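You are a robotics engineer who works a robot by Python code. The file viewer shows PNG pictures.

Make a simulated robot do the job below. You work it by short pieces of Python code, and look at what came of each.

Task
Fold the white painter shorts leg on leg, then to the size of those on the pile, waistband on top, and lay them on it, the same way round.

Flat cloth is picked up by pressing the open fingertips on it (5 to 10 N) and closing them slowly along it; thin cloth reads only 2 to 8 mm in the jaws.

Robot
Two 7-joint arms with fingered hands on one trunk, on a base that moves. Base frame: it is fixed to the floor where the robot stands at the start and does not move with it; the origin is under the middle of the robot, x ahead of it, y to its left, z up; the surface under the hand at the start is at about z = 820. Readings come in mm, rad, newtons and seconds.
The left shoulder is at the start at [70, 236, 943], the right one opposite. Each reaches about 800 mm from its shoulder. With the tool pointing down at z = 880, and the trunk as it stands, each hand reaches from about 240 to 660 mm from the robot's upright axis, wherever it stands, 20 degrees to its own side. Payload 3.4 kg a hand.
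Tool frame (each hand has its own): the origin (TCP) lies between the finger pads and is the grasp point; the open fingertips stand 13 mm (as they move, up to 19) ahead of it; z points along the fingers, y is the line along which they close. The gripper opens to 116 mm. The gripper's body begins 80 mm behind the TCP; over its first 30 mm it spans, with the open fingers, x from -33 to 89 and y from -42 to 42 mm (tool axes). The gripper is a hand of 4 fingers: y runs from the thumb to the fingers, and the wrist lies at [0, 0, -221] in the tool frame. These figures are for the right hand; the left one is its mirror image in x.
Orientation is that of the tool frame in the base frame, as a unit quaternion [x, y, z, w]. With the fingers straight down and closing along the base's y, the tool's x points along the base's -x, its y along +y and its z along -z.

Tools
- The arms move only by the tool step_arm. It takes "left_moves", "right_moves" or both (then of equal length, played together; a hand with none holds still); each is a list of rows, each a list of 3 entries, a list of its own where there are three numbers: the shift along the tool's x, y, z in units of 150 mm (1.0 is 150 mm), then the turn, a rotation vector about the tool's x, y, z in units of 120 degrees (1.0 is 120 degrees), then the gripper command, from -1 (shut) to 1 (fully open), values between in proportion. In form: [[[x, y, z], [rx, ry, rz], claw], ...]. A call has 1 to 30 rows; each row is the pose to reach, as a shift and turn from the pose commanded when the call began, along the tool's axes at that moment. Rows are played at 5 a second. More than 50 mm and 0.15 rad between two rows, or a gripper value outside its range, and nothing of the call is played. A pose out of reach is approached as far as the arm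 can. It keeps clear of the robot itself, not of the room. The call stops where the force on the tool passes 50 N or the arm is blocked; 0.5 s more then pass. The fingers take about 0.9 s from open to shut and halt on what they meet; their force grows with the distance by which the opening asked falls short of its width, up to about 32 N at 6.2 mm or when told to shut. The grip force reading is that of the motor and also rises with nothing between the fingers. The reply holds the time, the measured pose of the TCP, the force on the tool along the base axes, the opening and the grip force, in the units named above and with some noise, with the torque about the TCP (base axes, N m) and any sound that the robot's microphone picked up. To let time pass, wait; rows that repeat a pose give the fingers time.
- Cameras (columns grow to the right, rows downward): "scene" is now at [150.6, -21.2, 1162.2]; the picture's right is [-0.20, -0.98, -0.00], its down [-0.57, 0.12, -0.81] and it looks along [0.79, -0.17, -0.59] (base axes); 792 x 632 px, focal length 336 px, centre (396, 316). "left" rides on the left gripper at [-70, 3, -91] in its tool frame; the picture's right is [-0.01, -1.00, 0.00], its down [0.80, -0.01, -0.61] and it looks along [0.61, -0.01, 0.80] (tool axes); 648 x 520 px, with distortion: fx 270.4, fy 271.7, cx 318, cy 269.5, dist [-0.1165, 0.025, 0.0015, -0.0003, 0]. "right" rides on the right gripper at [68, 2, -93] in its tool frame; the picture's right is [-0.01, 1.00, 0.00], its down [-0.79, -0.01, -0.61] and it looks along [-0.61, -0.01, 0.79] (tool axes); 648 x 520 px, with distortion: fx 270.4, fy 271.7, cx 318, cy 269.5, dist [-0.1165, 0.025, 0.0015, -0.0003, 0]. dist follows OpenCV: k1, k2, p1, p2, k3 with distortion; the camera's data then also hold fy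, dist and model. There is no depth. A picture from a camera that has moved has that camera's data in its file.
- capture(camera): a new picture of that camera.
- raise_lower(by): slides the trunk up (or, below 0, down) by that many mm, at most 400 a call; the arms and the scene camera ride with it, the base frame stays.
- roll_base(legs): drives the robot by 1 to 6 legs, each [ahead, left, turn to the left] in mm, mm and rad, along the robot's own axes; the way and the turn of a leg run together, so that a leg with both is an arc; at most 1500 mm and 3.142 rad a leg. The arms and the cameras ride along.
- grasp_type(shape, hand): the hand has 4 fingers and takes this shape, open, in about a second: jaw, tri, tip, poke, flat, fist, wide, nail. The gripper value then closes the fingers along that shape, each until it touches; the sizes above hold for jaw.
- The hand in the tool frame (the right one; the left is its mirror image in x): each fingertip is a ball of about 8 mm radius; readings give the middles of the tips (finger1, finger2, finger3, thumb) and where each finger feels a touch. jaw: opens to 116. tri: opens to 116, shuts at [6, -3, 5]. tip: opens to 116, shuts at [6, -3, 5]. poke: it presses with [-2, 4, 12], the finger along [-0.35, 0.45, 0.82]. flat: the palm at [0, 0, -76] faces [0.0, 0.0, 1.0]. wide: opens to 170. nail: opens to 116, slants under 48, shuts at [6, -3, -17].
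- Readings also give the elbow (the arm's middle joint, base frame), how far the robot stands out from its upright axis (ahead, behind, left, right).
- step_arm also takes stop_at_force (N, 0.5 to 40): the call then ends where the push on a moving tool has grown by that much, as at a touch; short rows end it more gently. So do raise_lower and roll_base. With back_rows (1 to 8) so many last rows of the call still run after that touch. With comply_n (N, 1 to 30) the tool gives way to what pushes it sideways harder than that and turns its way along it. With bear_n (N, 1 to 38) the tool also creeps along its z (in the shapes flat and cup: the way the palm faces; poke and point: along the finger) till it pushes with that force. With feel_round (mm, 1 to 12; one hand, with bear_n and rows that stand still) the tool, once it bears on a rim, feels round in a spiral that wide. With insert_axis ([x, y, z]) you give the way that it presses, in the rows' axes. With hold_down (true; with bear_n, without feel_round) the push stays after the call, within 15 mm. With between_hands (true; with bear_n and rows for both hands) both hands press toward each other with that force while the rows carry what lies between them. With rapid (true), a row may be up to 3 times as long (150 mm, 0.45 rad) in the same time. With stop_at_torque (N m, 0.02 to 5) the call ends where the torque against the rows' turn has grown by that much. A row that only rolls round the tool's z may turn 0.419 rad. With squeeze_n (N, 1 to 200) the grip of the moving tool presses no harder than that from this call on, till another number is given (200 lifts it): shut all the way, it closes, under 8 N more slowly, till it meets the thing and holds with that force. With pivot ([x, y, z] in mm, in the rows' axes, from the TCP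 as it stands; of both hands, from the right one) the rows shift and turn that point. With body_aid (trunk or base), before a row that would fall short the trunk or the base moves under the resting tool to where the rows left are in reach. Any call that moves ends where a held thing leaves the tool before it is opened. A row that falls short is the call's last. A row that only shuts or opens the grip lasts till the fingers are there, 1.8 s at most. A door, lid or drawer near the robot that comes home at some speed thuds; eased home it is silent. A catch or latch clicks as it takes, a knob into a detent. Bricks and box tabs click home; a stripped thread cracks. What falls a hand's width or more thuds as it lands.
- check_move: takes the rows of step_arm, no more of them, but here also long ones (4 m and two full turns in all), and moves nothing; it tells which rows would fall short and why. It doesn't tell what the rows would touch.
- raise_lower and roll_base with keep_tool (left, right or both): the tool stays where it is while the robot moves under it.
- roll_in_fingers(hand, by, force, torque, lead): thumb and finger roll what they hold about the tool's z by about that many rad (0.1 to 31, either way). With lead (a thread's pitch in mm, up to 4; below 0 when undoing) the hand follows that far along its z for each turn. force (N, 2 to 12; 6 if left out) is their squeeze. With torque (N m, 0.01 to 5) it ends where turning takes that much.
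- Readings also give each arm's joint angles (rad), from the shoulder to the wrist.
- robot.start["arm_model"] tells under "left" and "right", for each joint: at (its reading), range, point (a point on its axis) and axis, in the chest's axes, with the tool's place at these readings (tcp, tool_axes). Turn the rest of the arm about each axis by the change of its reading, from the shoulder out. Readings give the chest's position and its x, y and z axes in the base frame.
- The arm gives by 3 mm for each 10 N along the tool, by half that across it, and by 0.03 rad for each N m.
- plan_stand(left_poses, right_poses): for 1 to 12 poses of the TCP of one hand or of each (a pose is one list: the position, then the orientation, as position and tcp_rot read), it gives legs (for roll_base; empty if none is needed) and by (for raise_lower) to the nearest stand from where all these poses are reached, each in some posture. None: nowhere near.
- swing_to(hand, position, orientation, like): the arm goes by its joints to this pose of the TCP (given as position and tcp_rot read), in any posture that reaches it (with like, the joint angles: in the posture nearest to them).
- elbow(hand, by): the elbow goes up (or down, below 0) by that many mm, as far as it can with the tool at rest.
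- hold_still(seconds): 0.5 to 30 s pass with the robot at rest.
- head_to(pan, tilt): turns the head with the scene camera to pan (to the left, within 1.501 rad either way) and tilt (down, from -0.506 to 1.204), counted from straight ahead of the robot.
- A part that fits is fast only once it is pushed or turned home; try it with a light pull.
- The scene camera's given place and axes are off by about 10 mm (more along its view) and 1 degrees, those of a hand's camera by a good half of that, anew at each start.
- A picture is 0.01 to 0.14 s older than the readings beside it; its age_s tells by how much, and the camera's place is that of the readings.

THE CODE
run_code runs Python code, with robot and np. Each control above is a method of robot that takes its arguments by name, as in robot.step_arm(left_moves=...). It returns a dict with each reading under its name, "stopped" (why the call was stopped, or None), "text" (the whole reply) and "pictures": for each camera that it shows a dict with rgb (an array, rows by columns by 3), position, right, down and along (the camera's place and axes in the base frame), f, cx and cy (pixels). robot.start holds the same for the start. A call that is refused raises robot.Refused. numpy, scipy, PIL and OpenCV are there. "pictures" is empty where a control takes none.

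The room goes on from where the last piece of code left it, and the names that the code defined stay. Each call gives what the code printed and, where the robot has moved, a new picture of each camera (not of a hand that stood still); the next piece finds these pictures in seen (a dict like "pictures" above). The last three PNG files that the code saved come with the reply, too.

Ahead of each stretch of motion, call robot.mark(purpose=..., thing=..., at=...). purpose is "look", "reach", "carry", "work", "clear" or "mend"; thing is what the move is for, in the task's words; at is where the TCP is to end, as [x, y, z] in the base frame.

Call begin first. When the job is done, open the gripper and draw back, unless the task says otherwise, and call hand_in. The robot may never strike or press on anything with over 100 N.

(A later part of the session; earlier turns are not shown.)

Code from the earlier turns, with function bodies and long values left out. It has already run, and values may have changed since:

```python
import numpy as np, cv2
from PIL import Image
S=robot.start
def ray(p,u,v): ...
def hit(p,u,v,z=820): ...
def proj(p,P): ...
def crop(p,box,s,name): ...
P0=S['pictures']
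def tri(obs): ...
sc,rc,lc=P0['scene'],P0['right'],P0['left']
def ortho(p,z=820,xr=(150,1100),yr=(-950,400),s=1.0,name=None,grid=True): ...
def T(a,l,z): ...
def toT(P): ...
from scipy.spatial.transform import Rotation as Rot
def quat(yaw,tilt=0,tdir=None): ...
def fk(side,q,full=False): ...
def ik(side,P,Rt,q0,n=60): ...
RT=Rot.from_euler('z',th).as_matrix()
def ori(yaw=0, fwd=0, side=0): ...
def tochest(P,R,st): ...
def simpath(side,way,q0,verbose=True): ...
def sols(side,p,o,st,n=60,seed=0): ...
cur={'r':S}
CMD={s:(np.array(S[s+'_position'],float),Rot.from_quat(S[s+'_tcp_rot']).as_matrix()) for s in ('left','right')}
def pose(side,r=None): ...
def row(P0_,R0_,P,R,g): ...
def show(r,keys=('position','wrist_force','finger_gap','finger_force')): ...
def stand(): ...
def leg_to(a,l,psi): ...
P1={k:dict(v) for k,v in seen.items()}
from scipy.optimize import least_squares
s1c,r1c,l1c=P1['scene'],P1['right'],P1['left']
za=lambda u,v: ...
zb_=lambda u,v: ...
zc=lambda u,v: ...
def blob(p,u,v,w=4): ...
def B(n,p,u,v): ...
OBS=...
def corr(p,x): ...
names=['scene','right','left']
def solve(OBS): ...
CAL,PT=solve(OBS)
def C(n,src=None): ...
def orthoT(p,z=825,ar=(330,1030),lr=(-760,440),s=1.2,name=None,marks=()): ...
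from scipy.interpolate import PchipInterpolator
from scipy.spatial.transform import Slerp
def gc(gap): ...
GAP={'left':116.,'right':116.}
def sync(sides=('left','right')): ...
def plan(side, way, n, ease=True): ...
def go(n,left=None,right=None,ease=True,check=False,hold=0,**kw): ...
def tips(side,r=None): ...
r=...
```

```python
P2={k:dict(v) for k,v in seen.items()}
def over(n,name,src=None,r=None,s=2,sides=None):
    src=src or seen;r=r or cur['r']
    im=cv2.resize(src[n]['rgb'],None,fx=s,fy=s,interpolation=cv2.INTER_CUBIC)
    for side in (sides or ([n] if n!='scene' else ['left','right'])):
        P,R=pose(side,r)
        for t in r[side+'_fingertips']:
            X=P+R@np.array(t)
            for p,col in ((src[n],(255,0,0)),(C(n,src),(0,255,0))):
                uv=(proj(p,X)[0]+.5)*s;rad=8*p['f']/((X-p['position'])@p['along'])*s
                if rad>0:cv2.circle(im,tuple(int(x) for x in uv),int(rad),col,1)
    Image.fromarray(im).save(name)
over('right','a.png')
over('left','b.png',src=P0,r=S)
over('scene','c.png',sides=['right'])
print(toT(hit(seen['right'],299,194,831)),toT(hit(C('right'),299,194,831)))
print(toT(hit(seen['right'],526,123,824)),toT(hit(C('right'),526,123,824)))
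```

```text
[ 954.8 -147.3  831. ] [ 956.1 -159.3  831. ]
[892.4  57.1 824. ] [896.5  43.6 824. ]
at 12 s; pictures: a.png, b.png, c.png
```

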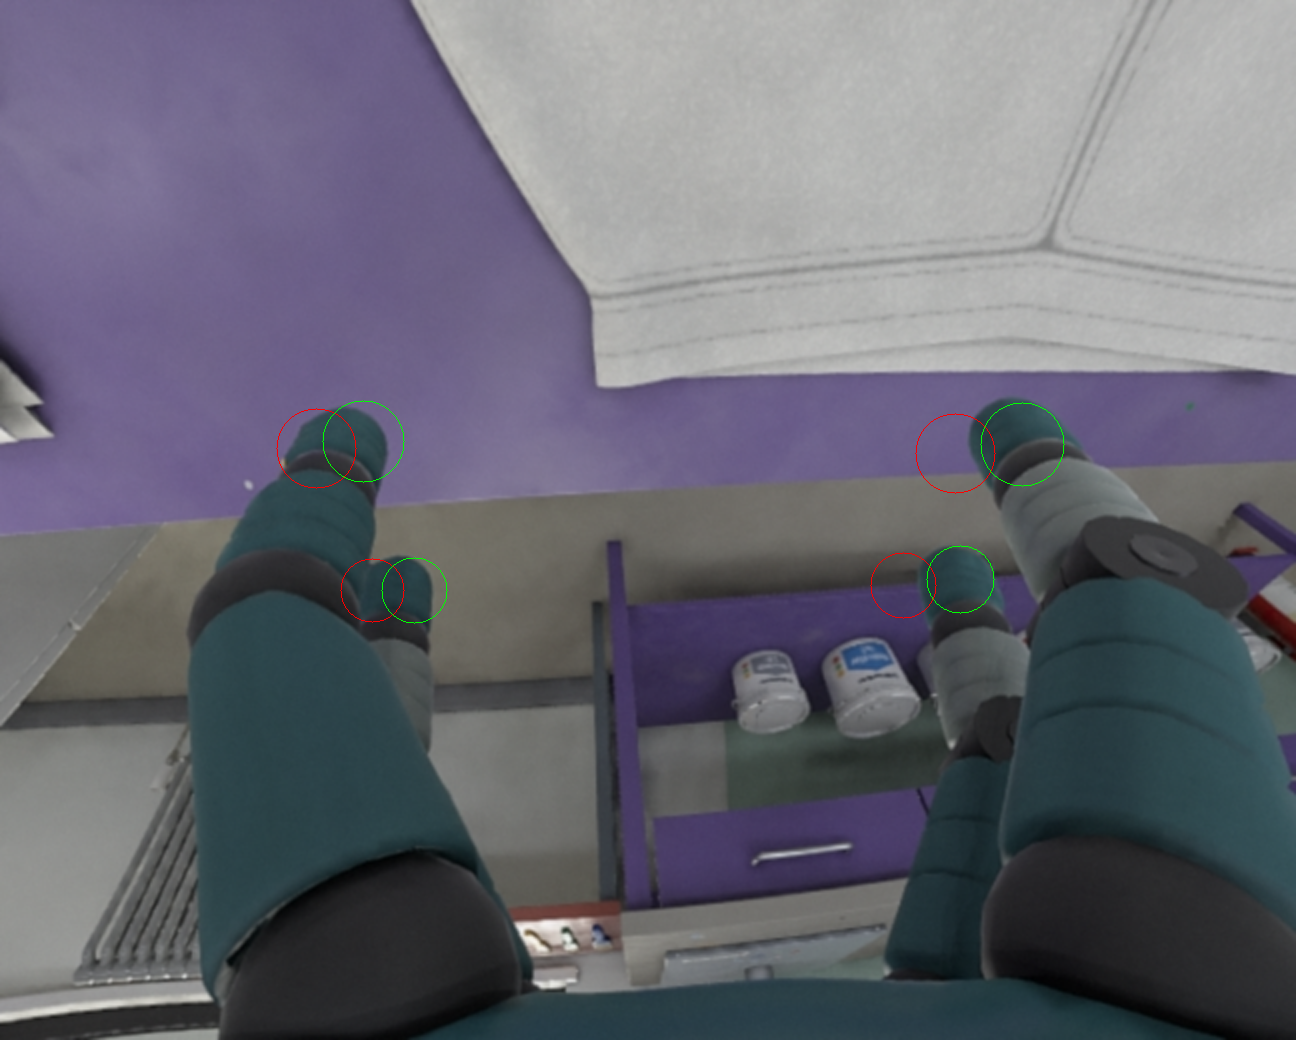

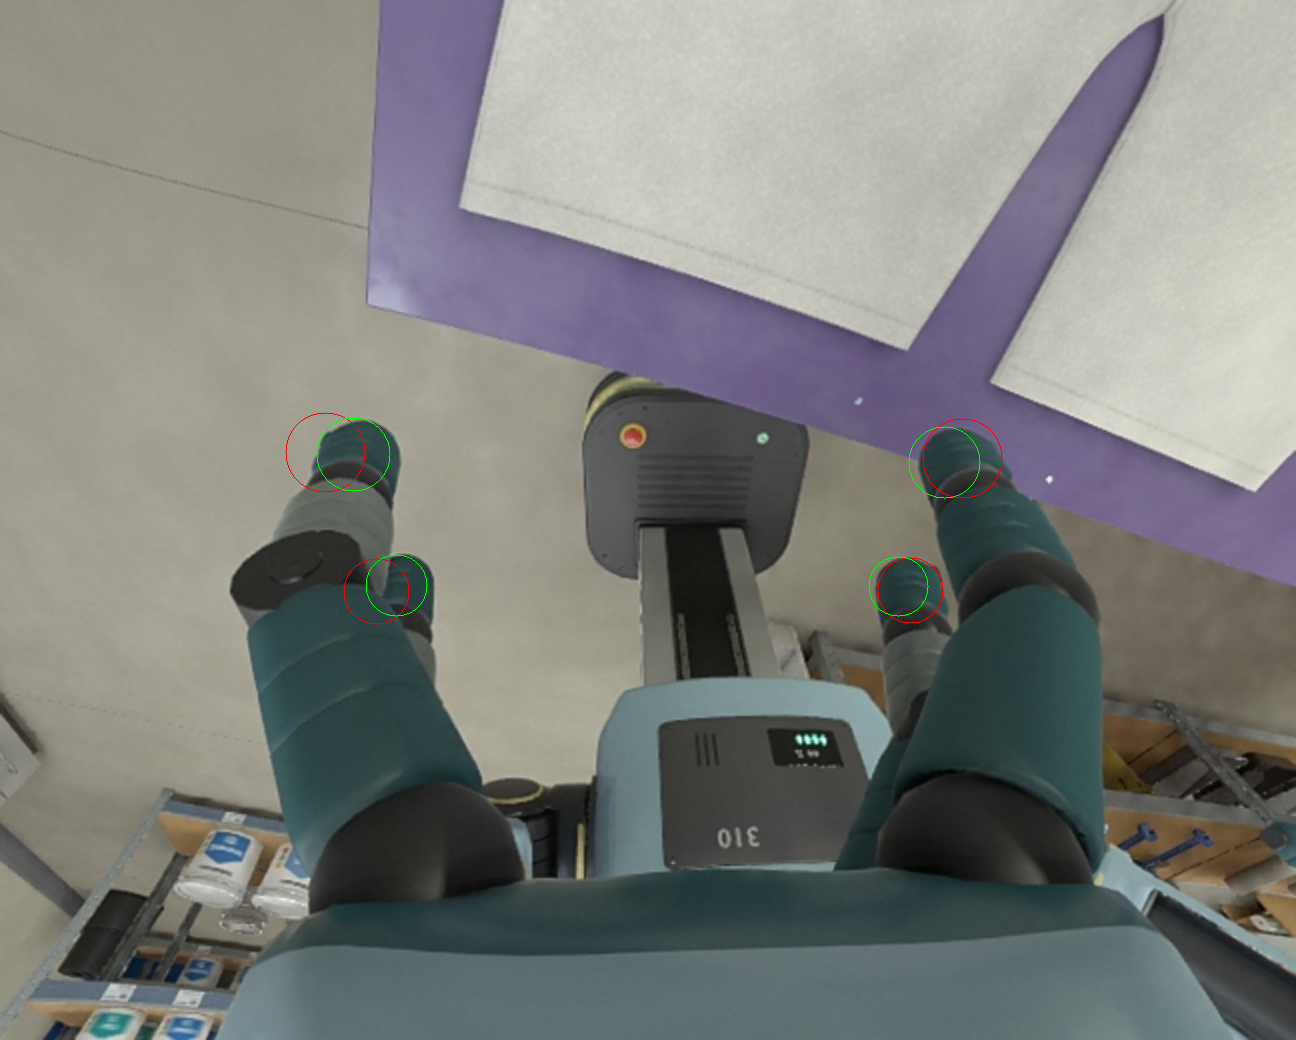

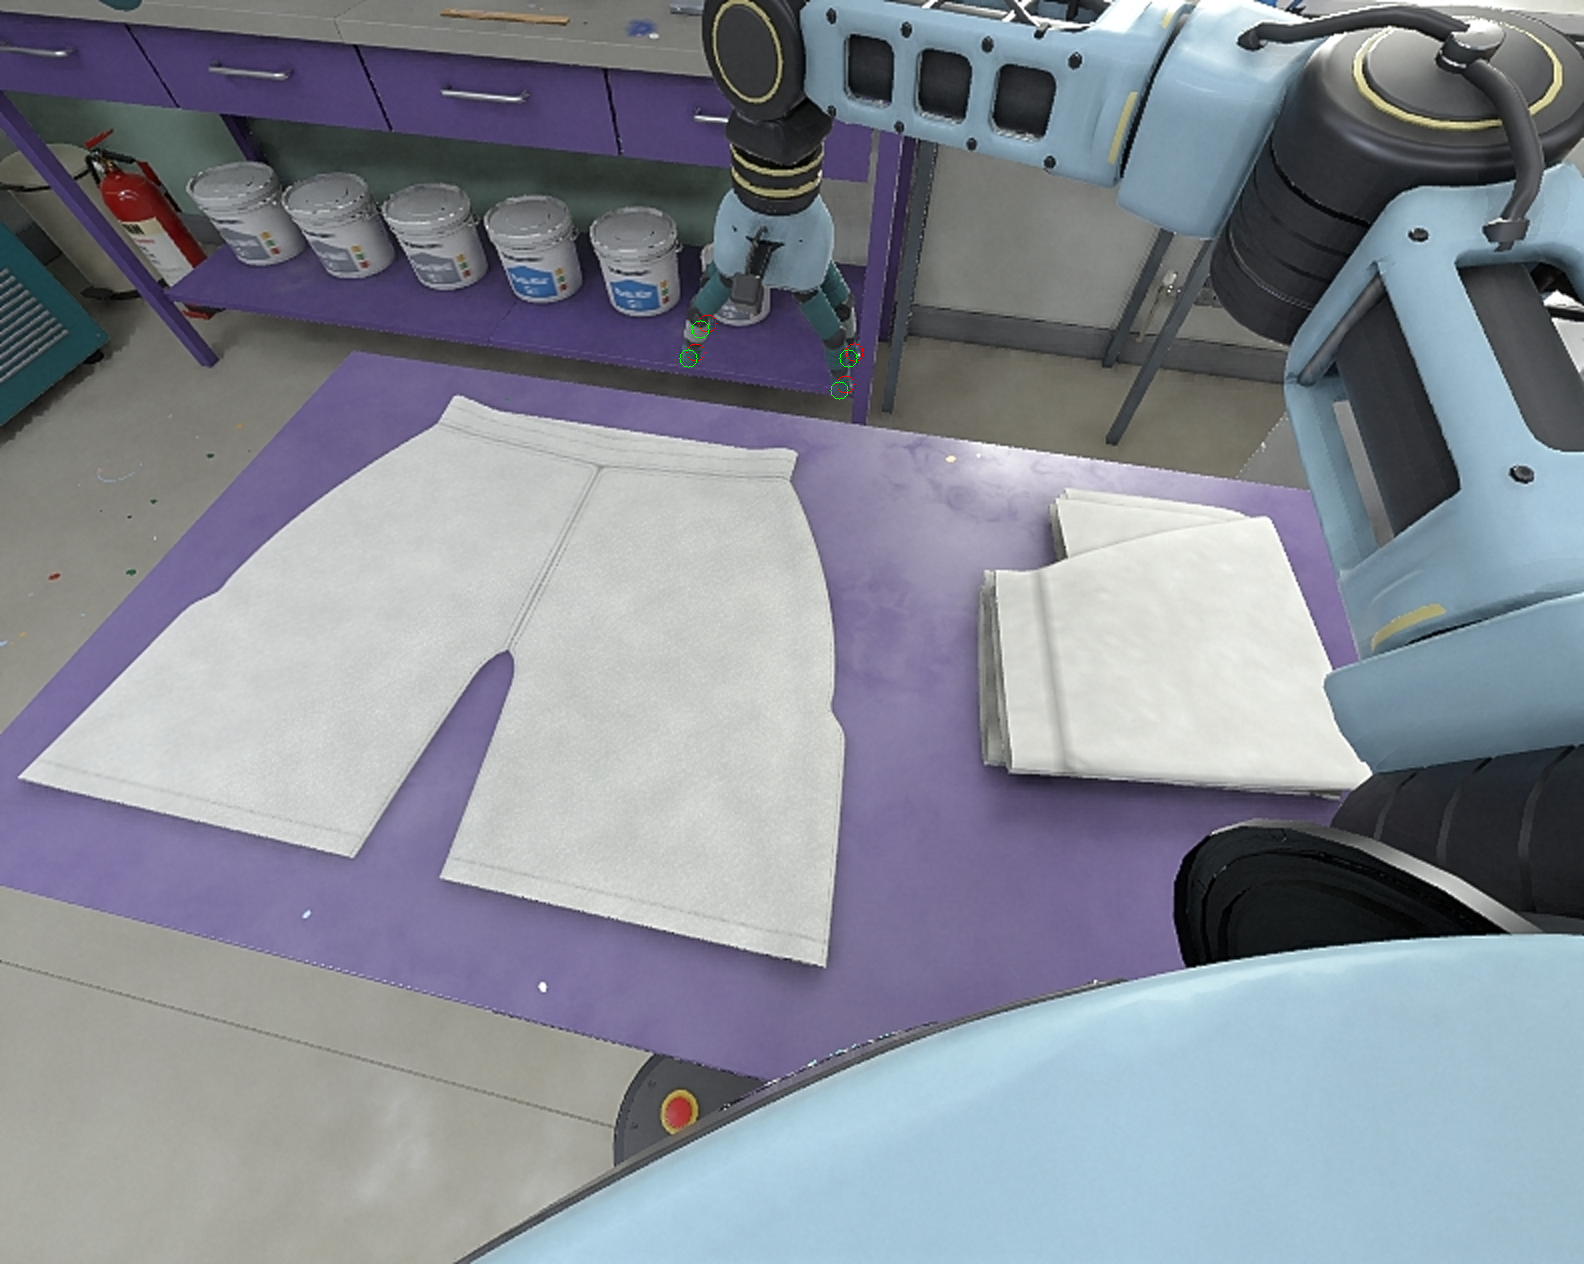

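```python
FIX=[]
def addtips(side,src,r,uvs):
    P,R=pose(side,r);X=[P+R@np.array(t) for t in r[side+'_fingertips']]
    pr=proj(C(side,src),X)
    for u,v in uvs:
        uv=np.array([u,v])/2-.25;i=np.argmin(np.linalg.norm(pr-uv,axis=1));FIX.append((side,src[side],X[i],uv))
addtips('right',P2,cur['r'],[(345,447),(399,588),(1010,438),(952,578)])
addtips('left',P0,S,[(360,460),(402,586),(958,468),(907,590)])
OBS['wR'][0].append(('right',P2['right'],299,193.5))
def solve(OBS):
    keys=list(OBS);X0=np.array([tri([o[1:] for o in OBS[k][0]])[0] for k in keys])
    def res(x):
        c={n:x[6*i:6*i+6] for i,n in enumerate(names)};X=x[18:].reshape(-1,3);out=[]
        for n in names:
            s=1 if n=='scene' else .55;out+=list(c[n][:3]/(7*s))+list(c[n][3:]/(0.012*s))
        for k,P in zip(keys,X):
            for n,p,u,v in OBS[k][0]: out+=list((proj(corr(p,c[n]),P)[0]-[u,v])/0.7)
            if OBS[k][1]: out.append((P[2]-OBS[k][1])/2)
        for n,p,P,uv in FIX: out+=list((proj(corr(p,c[n]),P)[0]-uv)/2)
        return np.array(out)
    o=least_squares(res,np.r_[np.zeros(18),X0.ravel()],loss='soft_l1',x_scale=np.r_[np.tile([5,5,5,.01,.01,.01],3),np.full(X0.size,5)])
    print('rms',np.sqrt(np.mean(o.fun**2)))
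    return {n:o.x[6*i:6*i+6] for i,n in enumerate(names)},dict(zip(keys,o.x[18:].reshape(-1,3)))
CAL,PT=solve(OBS)
for n in names:print(n,CAL[n].round(4))
for k in PT:print(k,toT(PT[k]))
robot.mark(purpose='reach',thing='white painter shorts, right hem corner and right end of the waistband',at=list(T(513,-243,835)))
r=go(16,left=[((535,-200,960),(0,0,3),70),((513,-243,862),(0,0,4),52)],right=[((924,-129,866),(0,4,4),52)])
print(tips('left'),tips('right'),r['left_fingertips'],r['right_fingertips'])
```

```text
rms 0.710572502643305
scene [-3.7935e+00 -3.4044e+00  3.7904e+00  3.6000e-03  1.1000e-02  4.8000e-03]
right [-8.4412e+00  1.2614e+00  4.7556e+00  2.4000e-03 -5.9000e-03  1.0300e-02]
left [-4.7533e+00  2.6200e-01 -8.1879e+00  6.1000e-03  8.3000e-03 -1.0000e-04]
white [428.6 -89.2 819.8]
blue [437.6  91.4 819.7]
orange [ 990.3 -318.4  820. ]
crotch [667.3  43.8 823. ]
Rout [ 477.9 -272.4  825.5]
Rin [479.2   9.5 822.3]
Lin [479.7  78.  822.4]
Lout [481.1 359.6 827. ]
wL [957.8 231.9 837.7]
wR [ 956.  -155.7  830.7]
tNL [413.3 412.7 818.2]
tFL [1026.7  412.5  818. ]
tFR [1017.9 -727.   820.4]
pile_band_far [ 827.1 -366.4  844. ]
pile_band_near [ 635.6 -386.   845.1]
pile_fold_far [ 943.  -621.5  847.5]
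pile_hem [ 932.8 -420.8  841.8]
t 16.5 stopped: None | base [202.2, -375.9, 0.349] chest z 1142.4
  left T [ 512.4 -243.3  862.1] F [-0.8, -0.5, 0.2] gap 52.2 grip 0.1 q [ 1.94 -0.18 -1.91  2.05 -1.41  1.12 -0.06]
  right T [ 923.7 -129.9  866. ] F [1.2, 1.0, 2.9] gap 51.8 grip 0.1 q [ 1.61  0.51 -1.84  1.06  1.69 -1.28 -0.41]
[[ 531.7 -208.4  860.8]
 [ 494.  -208.8  860.6]
 [ 493.6 -277.4  854.4]
 [ 531.9 -276.5  855.2]] [[ 905.7  -95.2  861.7]
 [ 943.5  -95.5  864.2]
 [ 942.8 -163.4  859.9]
 [ 905.1 -163.8  858.2]] [[-19.3, 34.7, 3.6], [18.4, 34.3, 3.8], [18.8, -34.6, 5.4], [-19.5, -33.6, 4.7]] [[18.5, 34.2, 5.5], [-19.4, 34.2, 5.5], [-19.0, -33.8, 5.0], [18.8, -34.5, 4.2]]
at 17 s; pictures: scene, right, left
```

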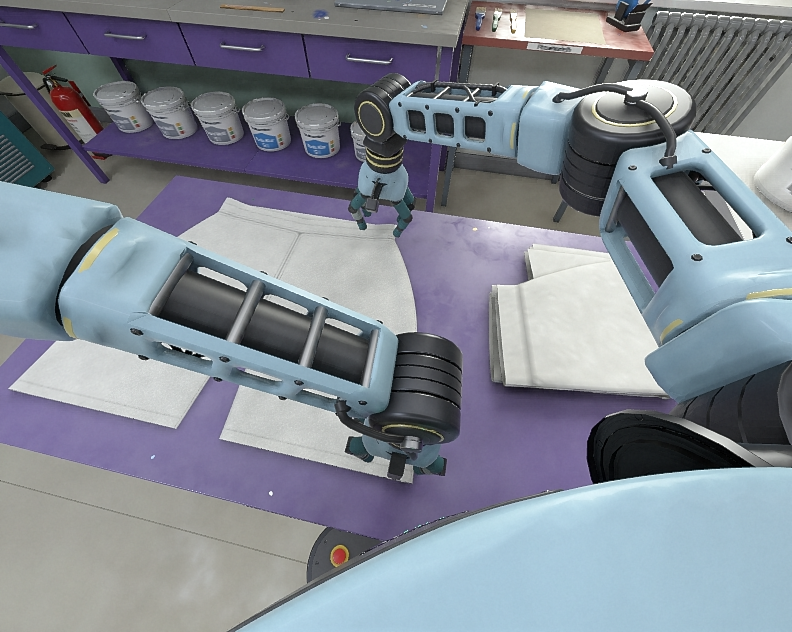

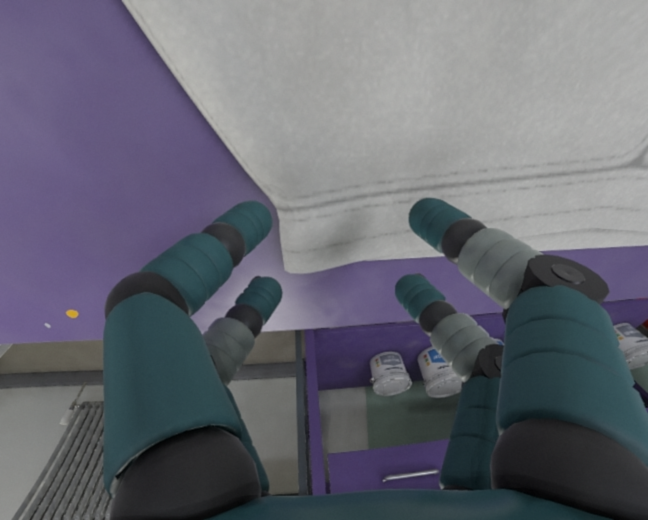

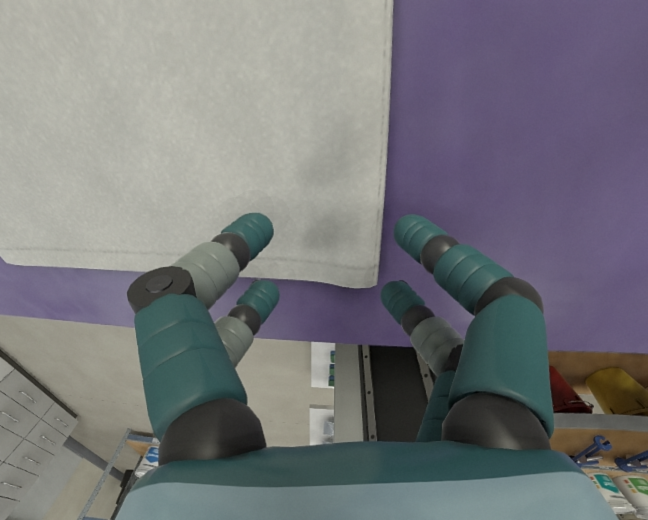

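```python
P3={k:dict(v) for k,v in seen.items()}
print(toT(tri([(C('right',P3),286,273),(C('right',P2),299,193.5),(C('left',P1),541,62)])[0]))
print(toT(tri([(C('left',P3),377,287),(C('left',P1),394,274),(C('scene',P1),413,483),(C('right',P0),205,160)])[0]))
for uv in [(278,208),(250,175),(286,273)]:print(toT(hit(C('right'),*uv,828)))
for uv in [(377,287),(384,200),(390,100)]:print(toT(hit(C('left'),*uv,826)))
print(r['text'])
```

```text
[ 956.  -155.8  830.7]
[ 477.1 -272.4  827.7]
[ 915.9 -155.5  828. ]
[ 898.3 -166.3  828. ]
[ 958.6 -155.7  828. ]
[ 476.  -273.1  826. ]
[ 534.1 -268.6  826. ]
[ 579.9 -264.9  826. ]
clock: 16.5
left_position: [430.7, -369.1, 862.1]
left_tcp_rot: [0.132, 0.991, 0.033, 0.004]
left_wrist_force: [-0.8, -0.5, 0.2]
left_wrist_torque: [0.08, -0.11, -0.02]
left_finger_gap: 52.2
left_finger_force: 0.1
left_shape: jaw
left_fingertips: [[-19.3, 34.7, 3.6], [18.4, 34.3, 3.8], [18.8, -34.6, 5.4], [-19.5, -33.6, 4.7]]
left_joint angles: [1.944, -0.182, -1.911, 2.047, -1.407, 1.119, -0.061]
left_elbow: [449.0, -117.0, 1230.0]
right_position: [857.3, -367.5, 866.0]
right_tcp_rot: [0.135, 0.99, 0.03, 0.038]
right_wrist_force: [1.2, 1.0, 2.9]
right_wrist_torque: [-0.22, 0.24, 0.01]
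right_finger_gap: 51.8
right_finger_force: 0.1
right_shape: jaw
right_fingertips: [[18.5, 34.2, 5.5], [-19.4, 34.2, 5.5], [-19.0, -33.8, 5.0], [18.8, -34.5, 4.2]]
right_joint angles: [1.611, 0.506, -1.841, 1.059, 1.689, -1.276, -0.41]
right_elbow: [623.9, -590.0, 1145.0]
left joints allow a turn about the tool's z of: [2.443, -2.967]
right joints allow a turn about the tool's z of: [3.491, -2.443]
trunk travel left (down, up): [-650.0, 290.0]
robot x, y, heading: [202.2, -375.9, 0.349]
stands out: [680.0, 260.0, 300.0, 420.0]
chest position: [206.6, -376.1, 1142.4]
chest axes: [[0.9404, 0.34, -0.003], [-0.34, 0.9404, 0.0011], [0.0032, -0.0001, 1.0]]
head pan, tilt: [-0.4, 1.0]
at 17 s; pictures: none, as the robot has not moved
```

```python
r=go(3,left=[((513,-243,839),(0,0,4),52)],right=[((926,-132,840),(0,4,4),52)])
still=lambda s,n:[[[0,0,0],[0,0,0],gc(GAP[s])]]*n
r=show(robot.step_arm(left_moves=still('left',4),right_moves=still('right',4),bear_n=8))
sync();print(tips('left'),tips('right'));print(r['text'])
```

```text
t 17.6 stopped: None | base [202.2, -375.9, 0.349] chest z 1142.4
  left T [ 511.8 -243.3  839.3] F [-1.0, -0.6, 0.0] gap 52.2 grip 0.1 q [ 1.91 -0.22 -1.97  2.03 -1.46  1.08 -0.04]
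  right T [ 925.5 -132.5  840.5] F [1.0, 1.5, 2.4] gap 51.8 grip 0.1 q [ 1.56  0.5  -1.84  1.03  1.67 -1.24 -0.42]
t 19.1 stopped: None | base [202.2, -375.9, 0.349] chest z 1142.5
  left T [ 511.8 -243.7  835.2] F [-1.4, 0.0, 11.4] gap 51.5 grip 0.0 q [ 1.9  -0.21 -1.98  2.03 -1.47  1.06 -0.04]
  right T [ 925.4 -132.3  837. ] F [0.6, 1.9, 4.6] gap 51.8 grip 0.0 q [ 1.55  0.49 -1.84  1.02  1.67 -1.23 -0.43]
[[ 531.2 -208.9  833.6]
 [ 493.5 -209.2  833.3]
 [ 492.5 -276.   830.2]
 [ 531.3 -277.   828.6]] [[ 907.4  -97.7  832.6]
 [ 945.2  -98.   835.1]
 [ 944.5 -165.8  831. ]
 [ 906.8 -166.3  829.3]]
clock: 19.1
left_position: [430.0, -369.4, 835.2]
left_tcp_rot: [0.133, 0.991, 0.028, 0.004]
left_wrist_force: [-1.4, 0.0, 11.4]
left_mean force: [-0.64, -0.35, 5.7]
left_wrist_torque: [-0.28, -0.03, -0.03]
left_finger_gap: 51.5
left_finger_force: 0.0
left_shape: jaw
left_fingertips: [[-19.3, 34.7, 3.6], [18.4, 34.3, 3.8], [19.3, -32.5, 3.2], [-19.5, -33.6, 4.7]]
left_touch: [-, -, [19.7, -35.8, 12.9], [-17.7, -37.1, 12.7]]
left_joint angles: [1.901, -0.213, -1.981, 2.026, -1.47, 1.065, -0.04]
left_elbow: [453.0, -123.0, 1216.0]
right_position: [858.3, -370.3, 837.0]
right_tcp_rot: [0.135, 0.99, 0.029, 0.037]
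right_wrist_force: [0.6, 1.9, 4.6]
right_mean force: [1.0, 1.51, 3.25]
right_wrist_torque: [-0.36, 0.25, -0.03]
right_finger_gap: 51.8
right_finger_force: 0.0
right_shape: jaw
right_fingertips: [[18.5, 34.2, 5.5], [-19.4, 34.2, 5.5], [-19.0, -33.8, 5.0], [18.8, -34.5, 4.2]]
right_touch: [-, -, -, [23.3, -36.8, 12.9]]
right_joint angles: [1.55, 0.49, -1.84, 1.018, 1.67, -1.232, -0.429]
right_elbow: [623.0, -586.0, 1129.0]
left joints allow a turn about the tool's z of: [2.967, -2.967]
right joints allow a turn about the tool's z of: [3.491, -2.443]
trunk travel left (down, up): [-650.0, 290.0]
robot x, y, heading: [202.2, -375.9, 0.349]
stands out: [680.0, 260.0, 300.0, 410.0]
chest position: [205.6, -376.0, 1142.5]
chest axes: [[0.9404, 0.34, -0.0022], [-0.34, 0.9404, 0.0007], [0.0023, 0.0001, 1.0]]
head pan, tilt: [-0.4, 1.0]
at 19 s; pictures: scene, right, left
```

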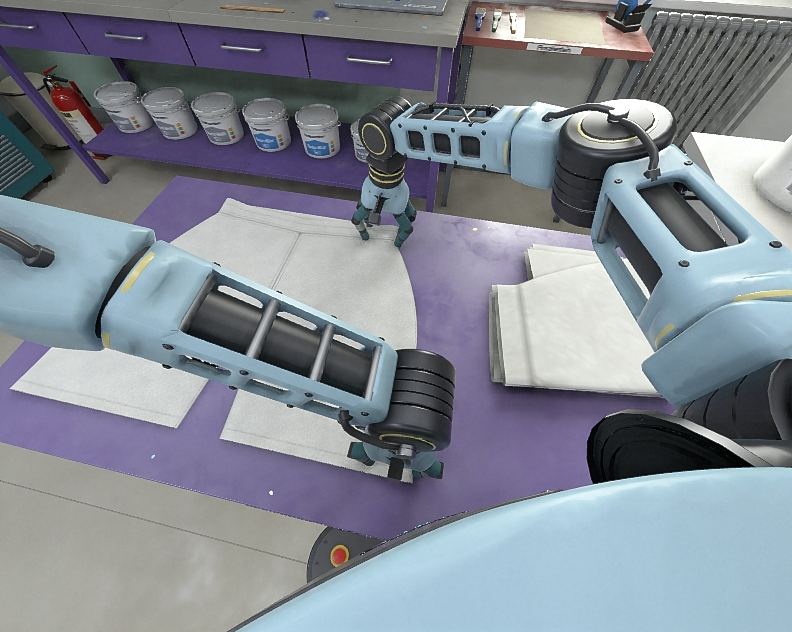

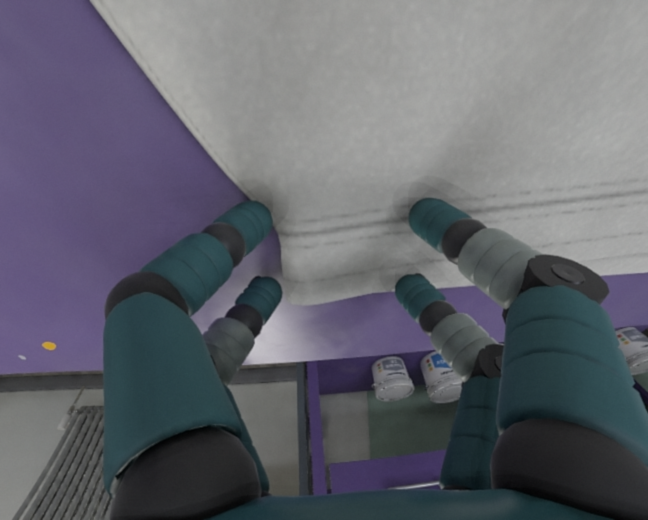

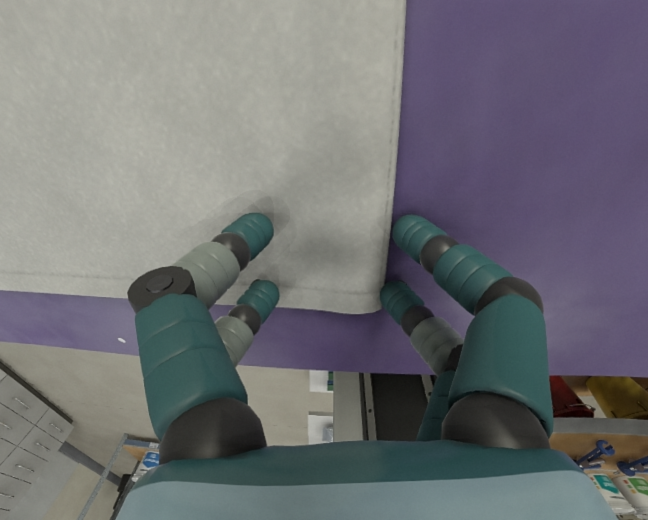

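```python
r=go(2,left=[((512,-243.7,834),(0,0,0),52)],right=[((925.5,-132.3,834),(0,2,0),52)],hold=3,bear_n=9)
print(tips('left'),tips('right'));print(r['left_touch'] if 'left_touch' in r else '',r.get('right_touch'))
```

```text
t 20.5 stopped: None | base [202.2, -375.9, 0.349] chest z 1142.5
  left T [ 511.8 -243.4  834.4] F [-1.0, -0.3, 7.7] gap 53.0 grip 0.1 q [ 1.89 -0.18 -1.99  2.05 -1.48  1.03 -0.05]
  right T [ 925.7 -131.9  835.1] F [0.8, 1.5, 8.0] gap 52.0 grip 0.0 q [ 1.53  0.41 -1.84  0.89  1.69 -1.31 -0.49]
[[ 531.1 -208.7  830. ]
 [ 493.5 -209.   831.2]
 [ 493.3 -277.9  828.9]
 [ 530.9 -278.9  829.1]] [[ 907.2  -97.8  829.1]
 [ 945.1  -97.6  830.6]
 [ 945.  -165.6  830.6]
 [ 907.2 -166.5  829.9]]
[None, None, [19.3, -39.3, 14.1], [-17.9, -38.4, 14.3]] None
at 21 s; pictures: scene, right
```

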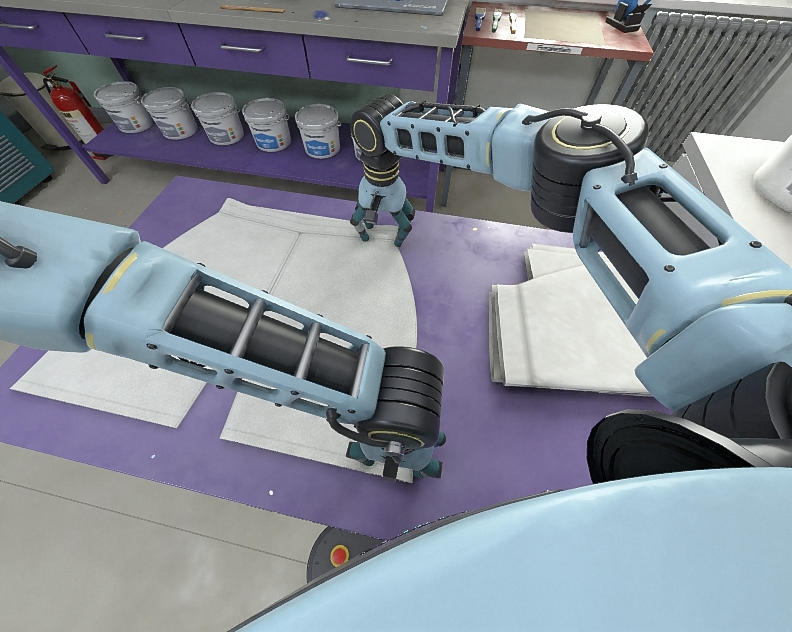

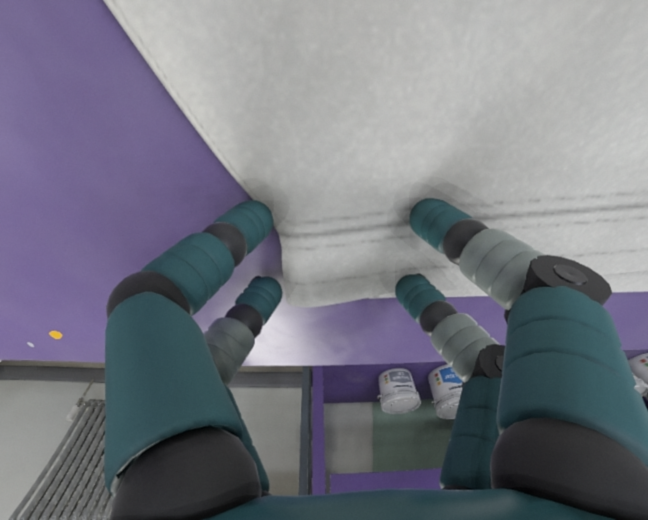

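```python
pl,pr=toT(CMD['left'][0]),toT(CMD['right'][0])
r=go(10,left=[(pl+[0,22,0],CMD['left'][1],0)],right=[(pr+[0,22,0],CMD['right'][1],0)],hold=2,ease=False,bear_n=8)
print(tips('left'),tips('right'));print(r.get('left_touch'),r.get('right_touch'))
```

```text
t 23.1 stopped: None | base [202.2, -375.9, 0.349] chest z 1142.5
  left T [ 511.7 -221.9  832.5] F [-0.8, -2.1, 7.6] gap 16.6 grip 31.7 q [ 1.9  -0.1  -2.02  2.09 -1.5   1.01 -0.09]
  right T [ 926.1 -110.6  833.1] F [0.1, -0.9, 8.0] gap 16.6 grip 32.4 q [ 1.51  0.29 -1.82  0.72  1.7  -1.33 -0.54]
[[ 530.3 -216.3  831.7]
 [ 492.3 -214.1  830.7]
 [ 492.8 -230.7  830.8]
 [ 531.1 -233.3  831.4]] [[ 907.3 -104.3  832.5]
 [ 945.3 -102.3  833.3]
 [ 945.5 -119.6  831.5]
 [ 907.4 -121.4  830.5]]
None None
at 23 s; pictures: scene, right, left
```

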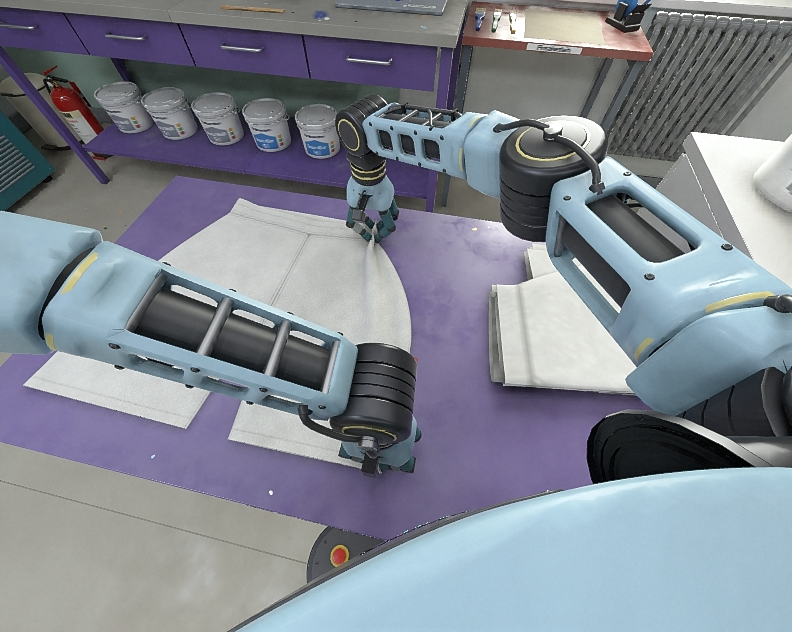

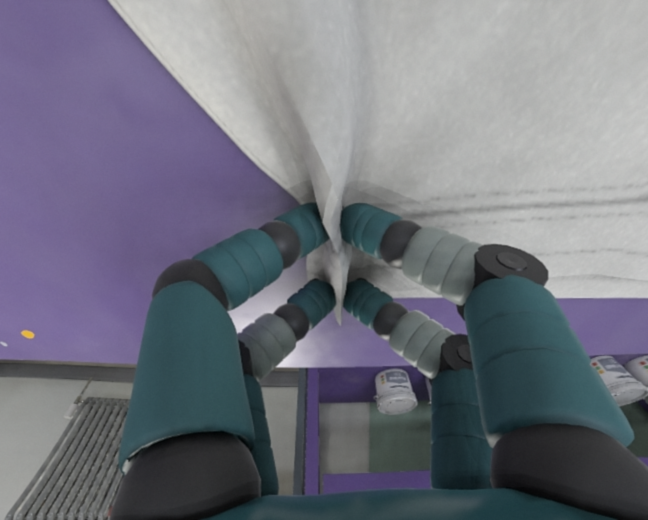

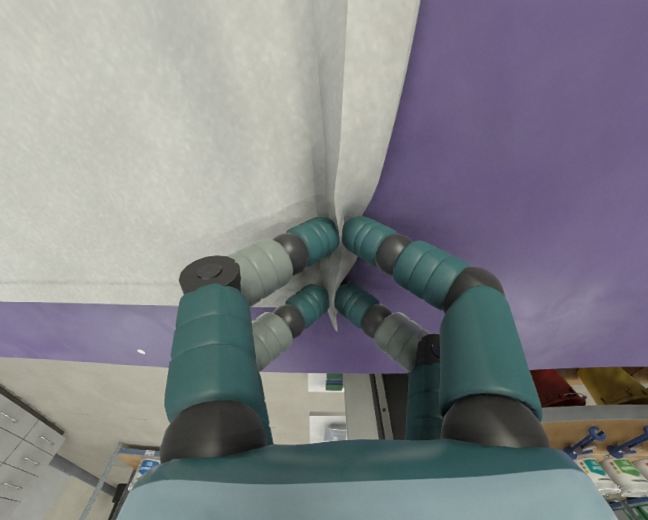

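```python
P4={k:dict(v) for k,v in seen.items()}
orthoT(C('scene'),824,ar=(400,1030),lr=(-320,440),s=1.6,name='a.png')
for uv in [(23,385),(187,428),(228,439),(239,198),(307,234)]:print(toT(hit(C('scene'),*uv,824 if uv[1]>200 else 837)))
```

```text
[490.4 346.3 824. ]
[482.2  61.7 824. ]
[480.   -3.9 824. ]
[962.  206.4 837. ]
[898.2  27.1 824. ]
at 23 s; pictures: a.png
```

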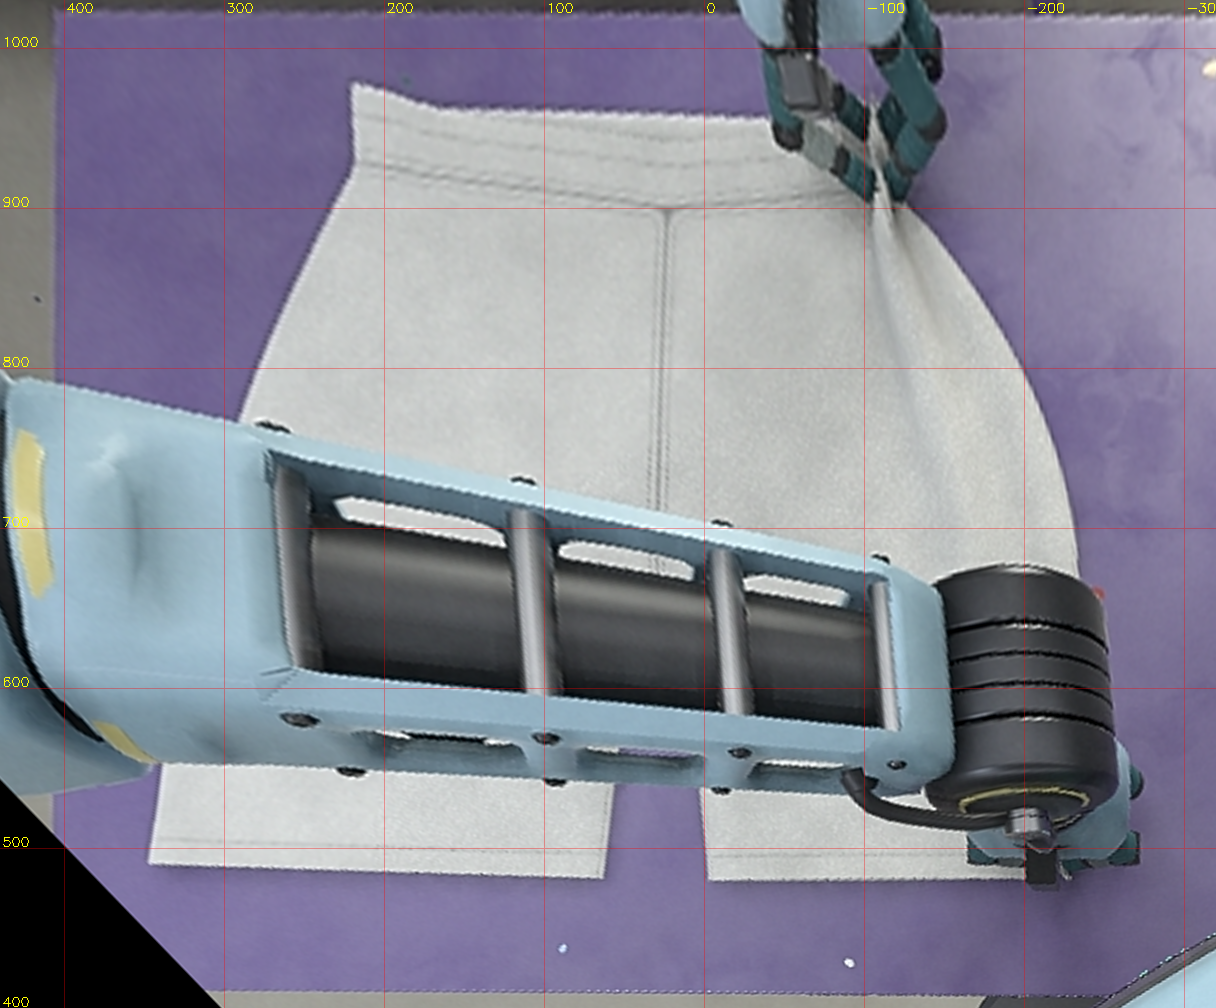

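```python
robot.mark(purpose='work',thing='white painter shorts: fold leg on leg',at=list(T(520,270,850)))
r=go(12,left=[((512,-216,870),(0,0,0),0,.2),((513,-190,935),(0,0,0),0,.48),((516,-135,1000),(0,0,0),0,.77),((518,-70,1035),(0,0,0),0,1)],
 right=[((926,-108,850),(0,3,0),0,.2),((924,-99,880),(0,7,0),0,.48),((922,-84,905),(0,12,0),0,.77),((921,-68,920),(0,15,0),0,1)])
```

```text
t 26.3 stopped: None | base [202.2, -375.9, 0.349] chest z 1142.9
  left T [ 517.3  -68.2 1032.5] F [-1.0, -0.7, -0.4] gap 16.0 grip 31.8 q [ 2.14  0.62 -1.71  2.18 -1.08  1.48 -0.67]
  right T [920.6 -66.7 918.2] F [0.2, 1.2, 2.7] gap 16.3 grip 32.3 q [ 1.68  0.27 -1.83  0.92  1.55 -1.37 -0.3 ]
at 26 s; pictures: scene, right, left
```

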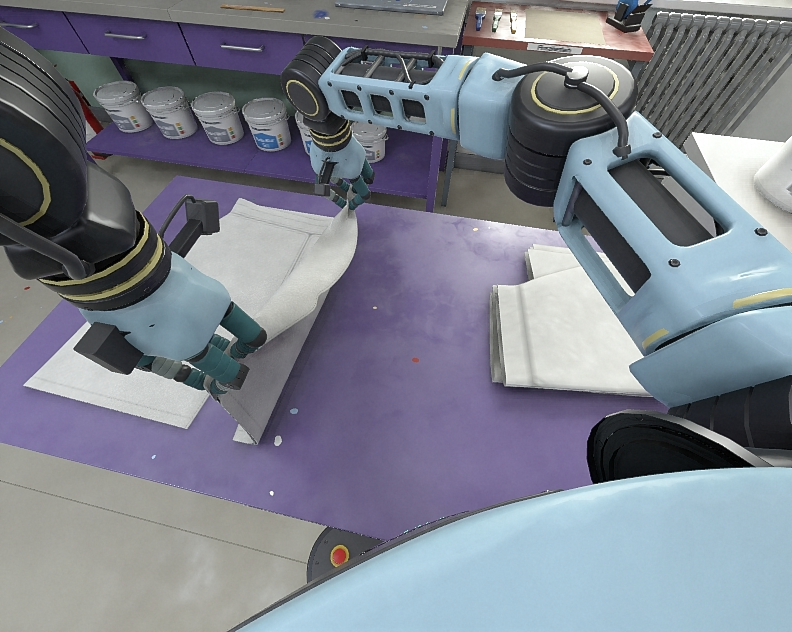

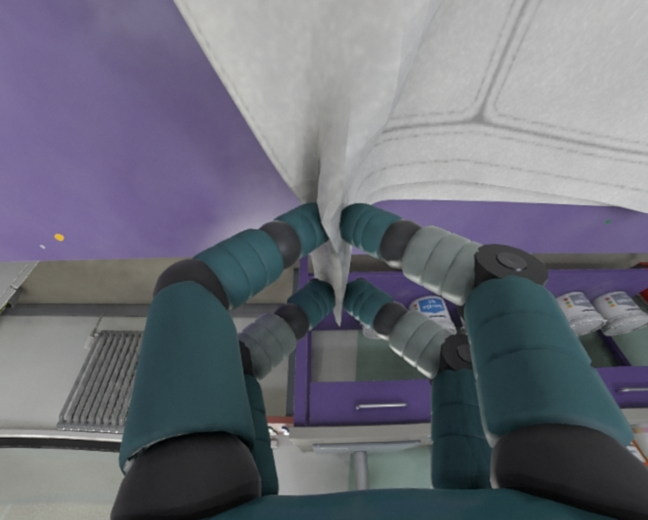

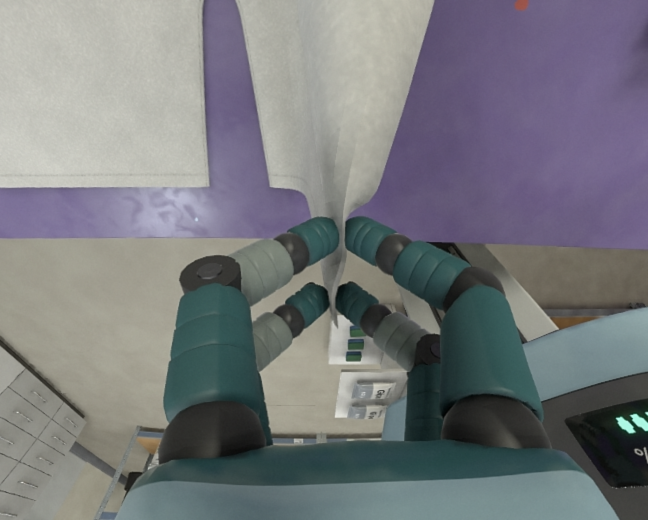

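```python
def roll(a,l,psi,**kw):
    x0,y0,h0=cur['r']['robot x, y, heading']
    r=show(robot.roll_base(legs=[leg_to(a,l,psi)],**kw));sync();print('stand',np.round(stand(),1));return r
st=stand()
r=roll(st[0]+3,st[1]+190,st[2])
```

```text
t 28.7 stopped: None | base [259.9, -193.6, 0.346] chest z 1142.9
  left T [ 521.1  123.6 1031.6] F [-0.8, -0.2, -0.2] gap 15.8 grip 32.1 q [ 2.14  0.61 -1.71  2.18 -1.08  1.48 -0.67]
  right T [924.1 125.1 917.6] F [-0.3, 1.4, 2.6] gap 16.3 grip 31.8 q [ 1.68  0.27 -1.83  0.92  1.55 -1.37 -0.3 ]
stand [ 301.6 -118.7   35.  1142.9]
at 29 s; pictures: scene, right, left
```

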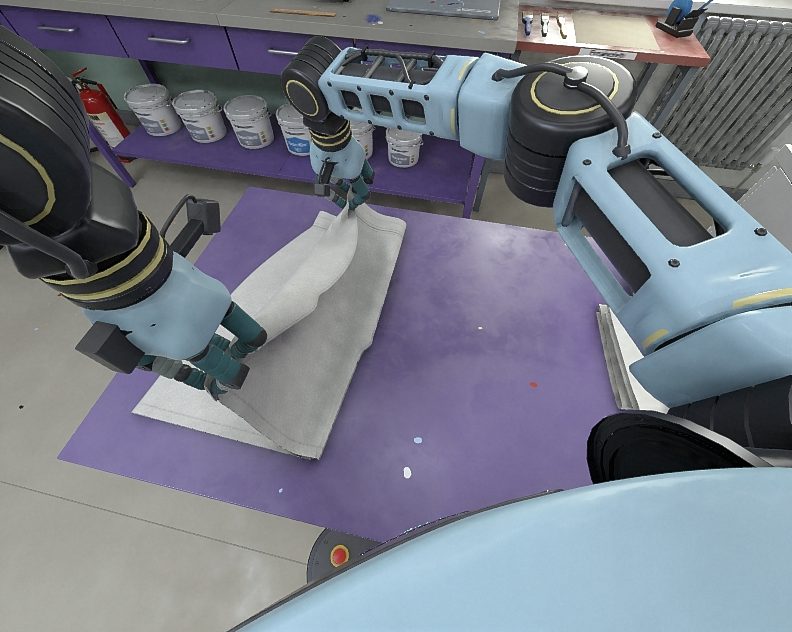

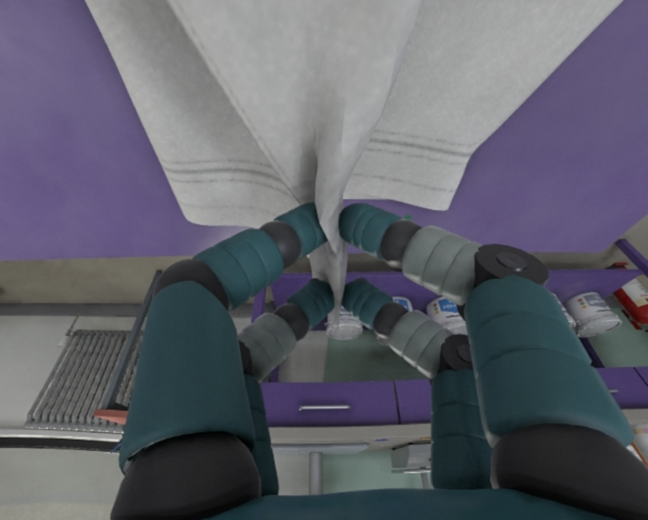

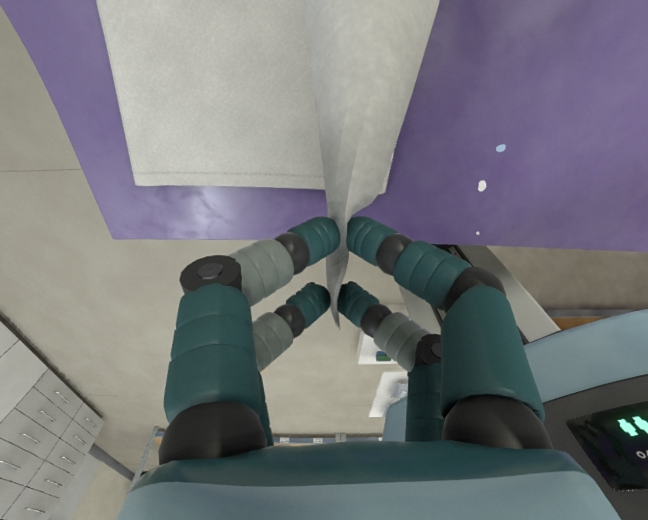

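```python
P5={k:dict(v) for k,v in seen.items()}
print('hem L',toT(hit(C('scene'),131,412,826)),toT(hit(C('left'),135,185,826)))
print('waist L',toT(tri([(C('scene'),321,210),(C('right'),447,210)])[0]),toT(hit(C('right'),447,210,837)))
print('fold waist',toT(tri([(C('scene'),406,221),(C('right'),188,222)])[0]))
print('crotch',toT(hit(C('scene'),372,343,825)),'inner hem',toT(hit(C('scene'),320,459,825)),toT(hit(C('left'),386,193,825)))
crop(seen['scene'],(100,180,440,480),4,'a.png')
go(12,left=[((521,190,995),(0,0,-5),0),((521,245,925),(0,0,-10),0),((521,270,850),(0,0,-12),0)],right=[((926,140,885),(0,20,0),0),((928,152,850),(0,24,0),0)],check=True)
```

```text
hem L [490.2 345.6 826. ] [490.7 344.9 826. ]
waist L [951.1 200.3 849.7] [961.8 208.4 837. ]
fold waist [966.4  19.9 840. ]
crotch [677.3  23.  825. ] inner hem [485.1  50.1 825. ] [480.9  47.3 825. ]
every row is in reach
left fingertips at the last pose, as now bent (base frame): [[593.0, 122.0, 850.0], [557.0, 135.0, 848.0], [552.0, 118.0, 851.0], [588.0, 108.0, 852.0]]
right fingertips at the last pose, as now bent (base frame): [[920.0, -88.0, 843.0], [954.0, -95.0, 857.0], [950.0, -112.0, 856.0], [916.0, -103.0, 842.0]]
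at 30 s; pictures: scene, a.png
```

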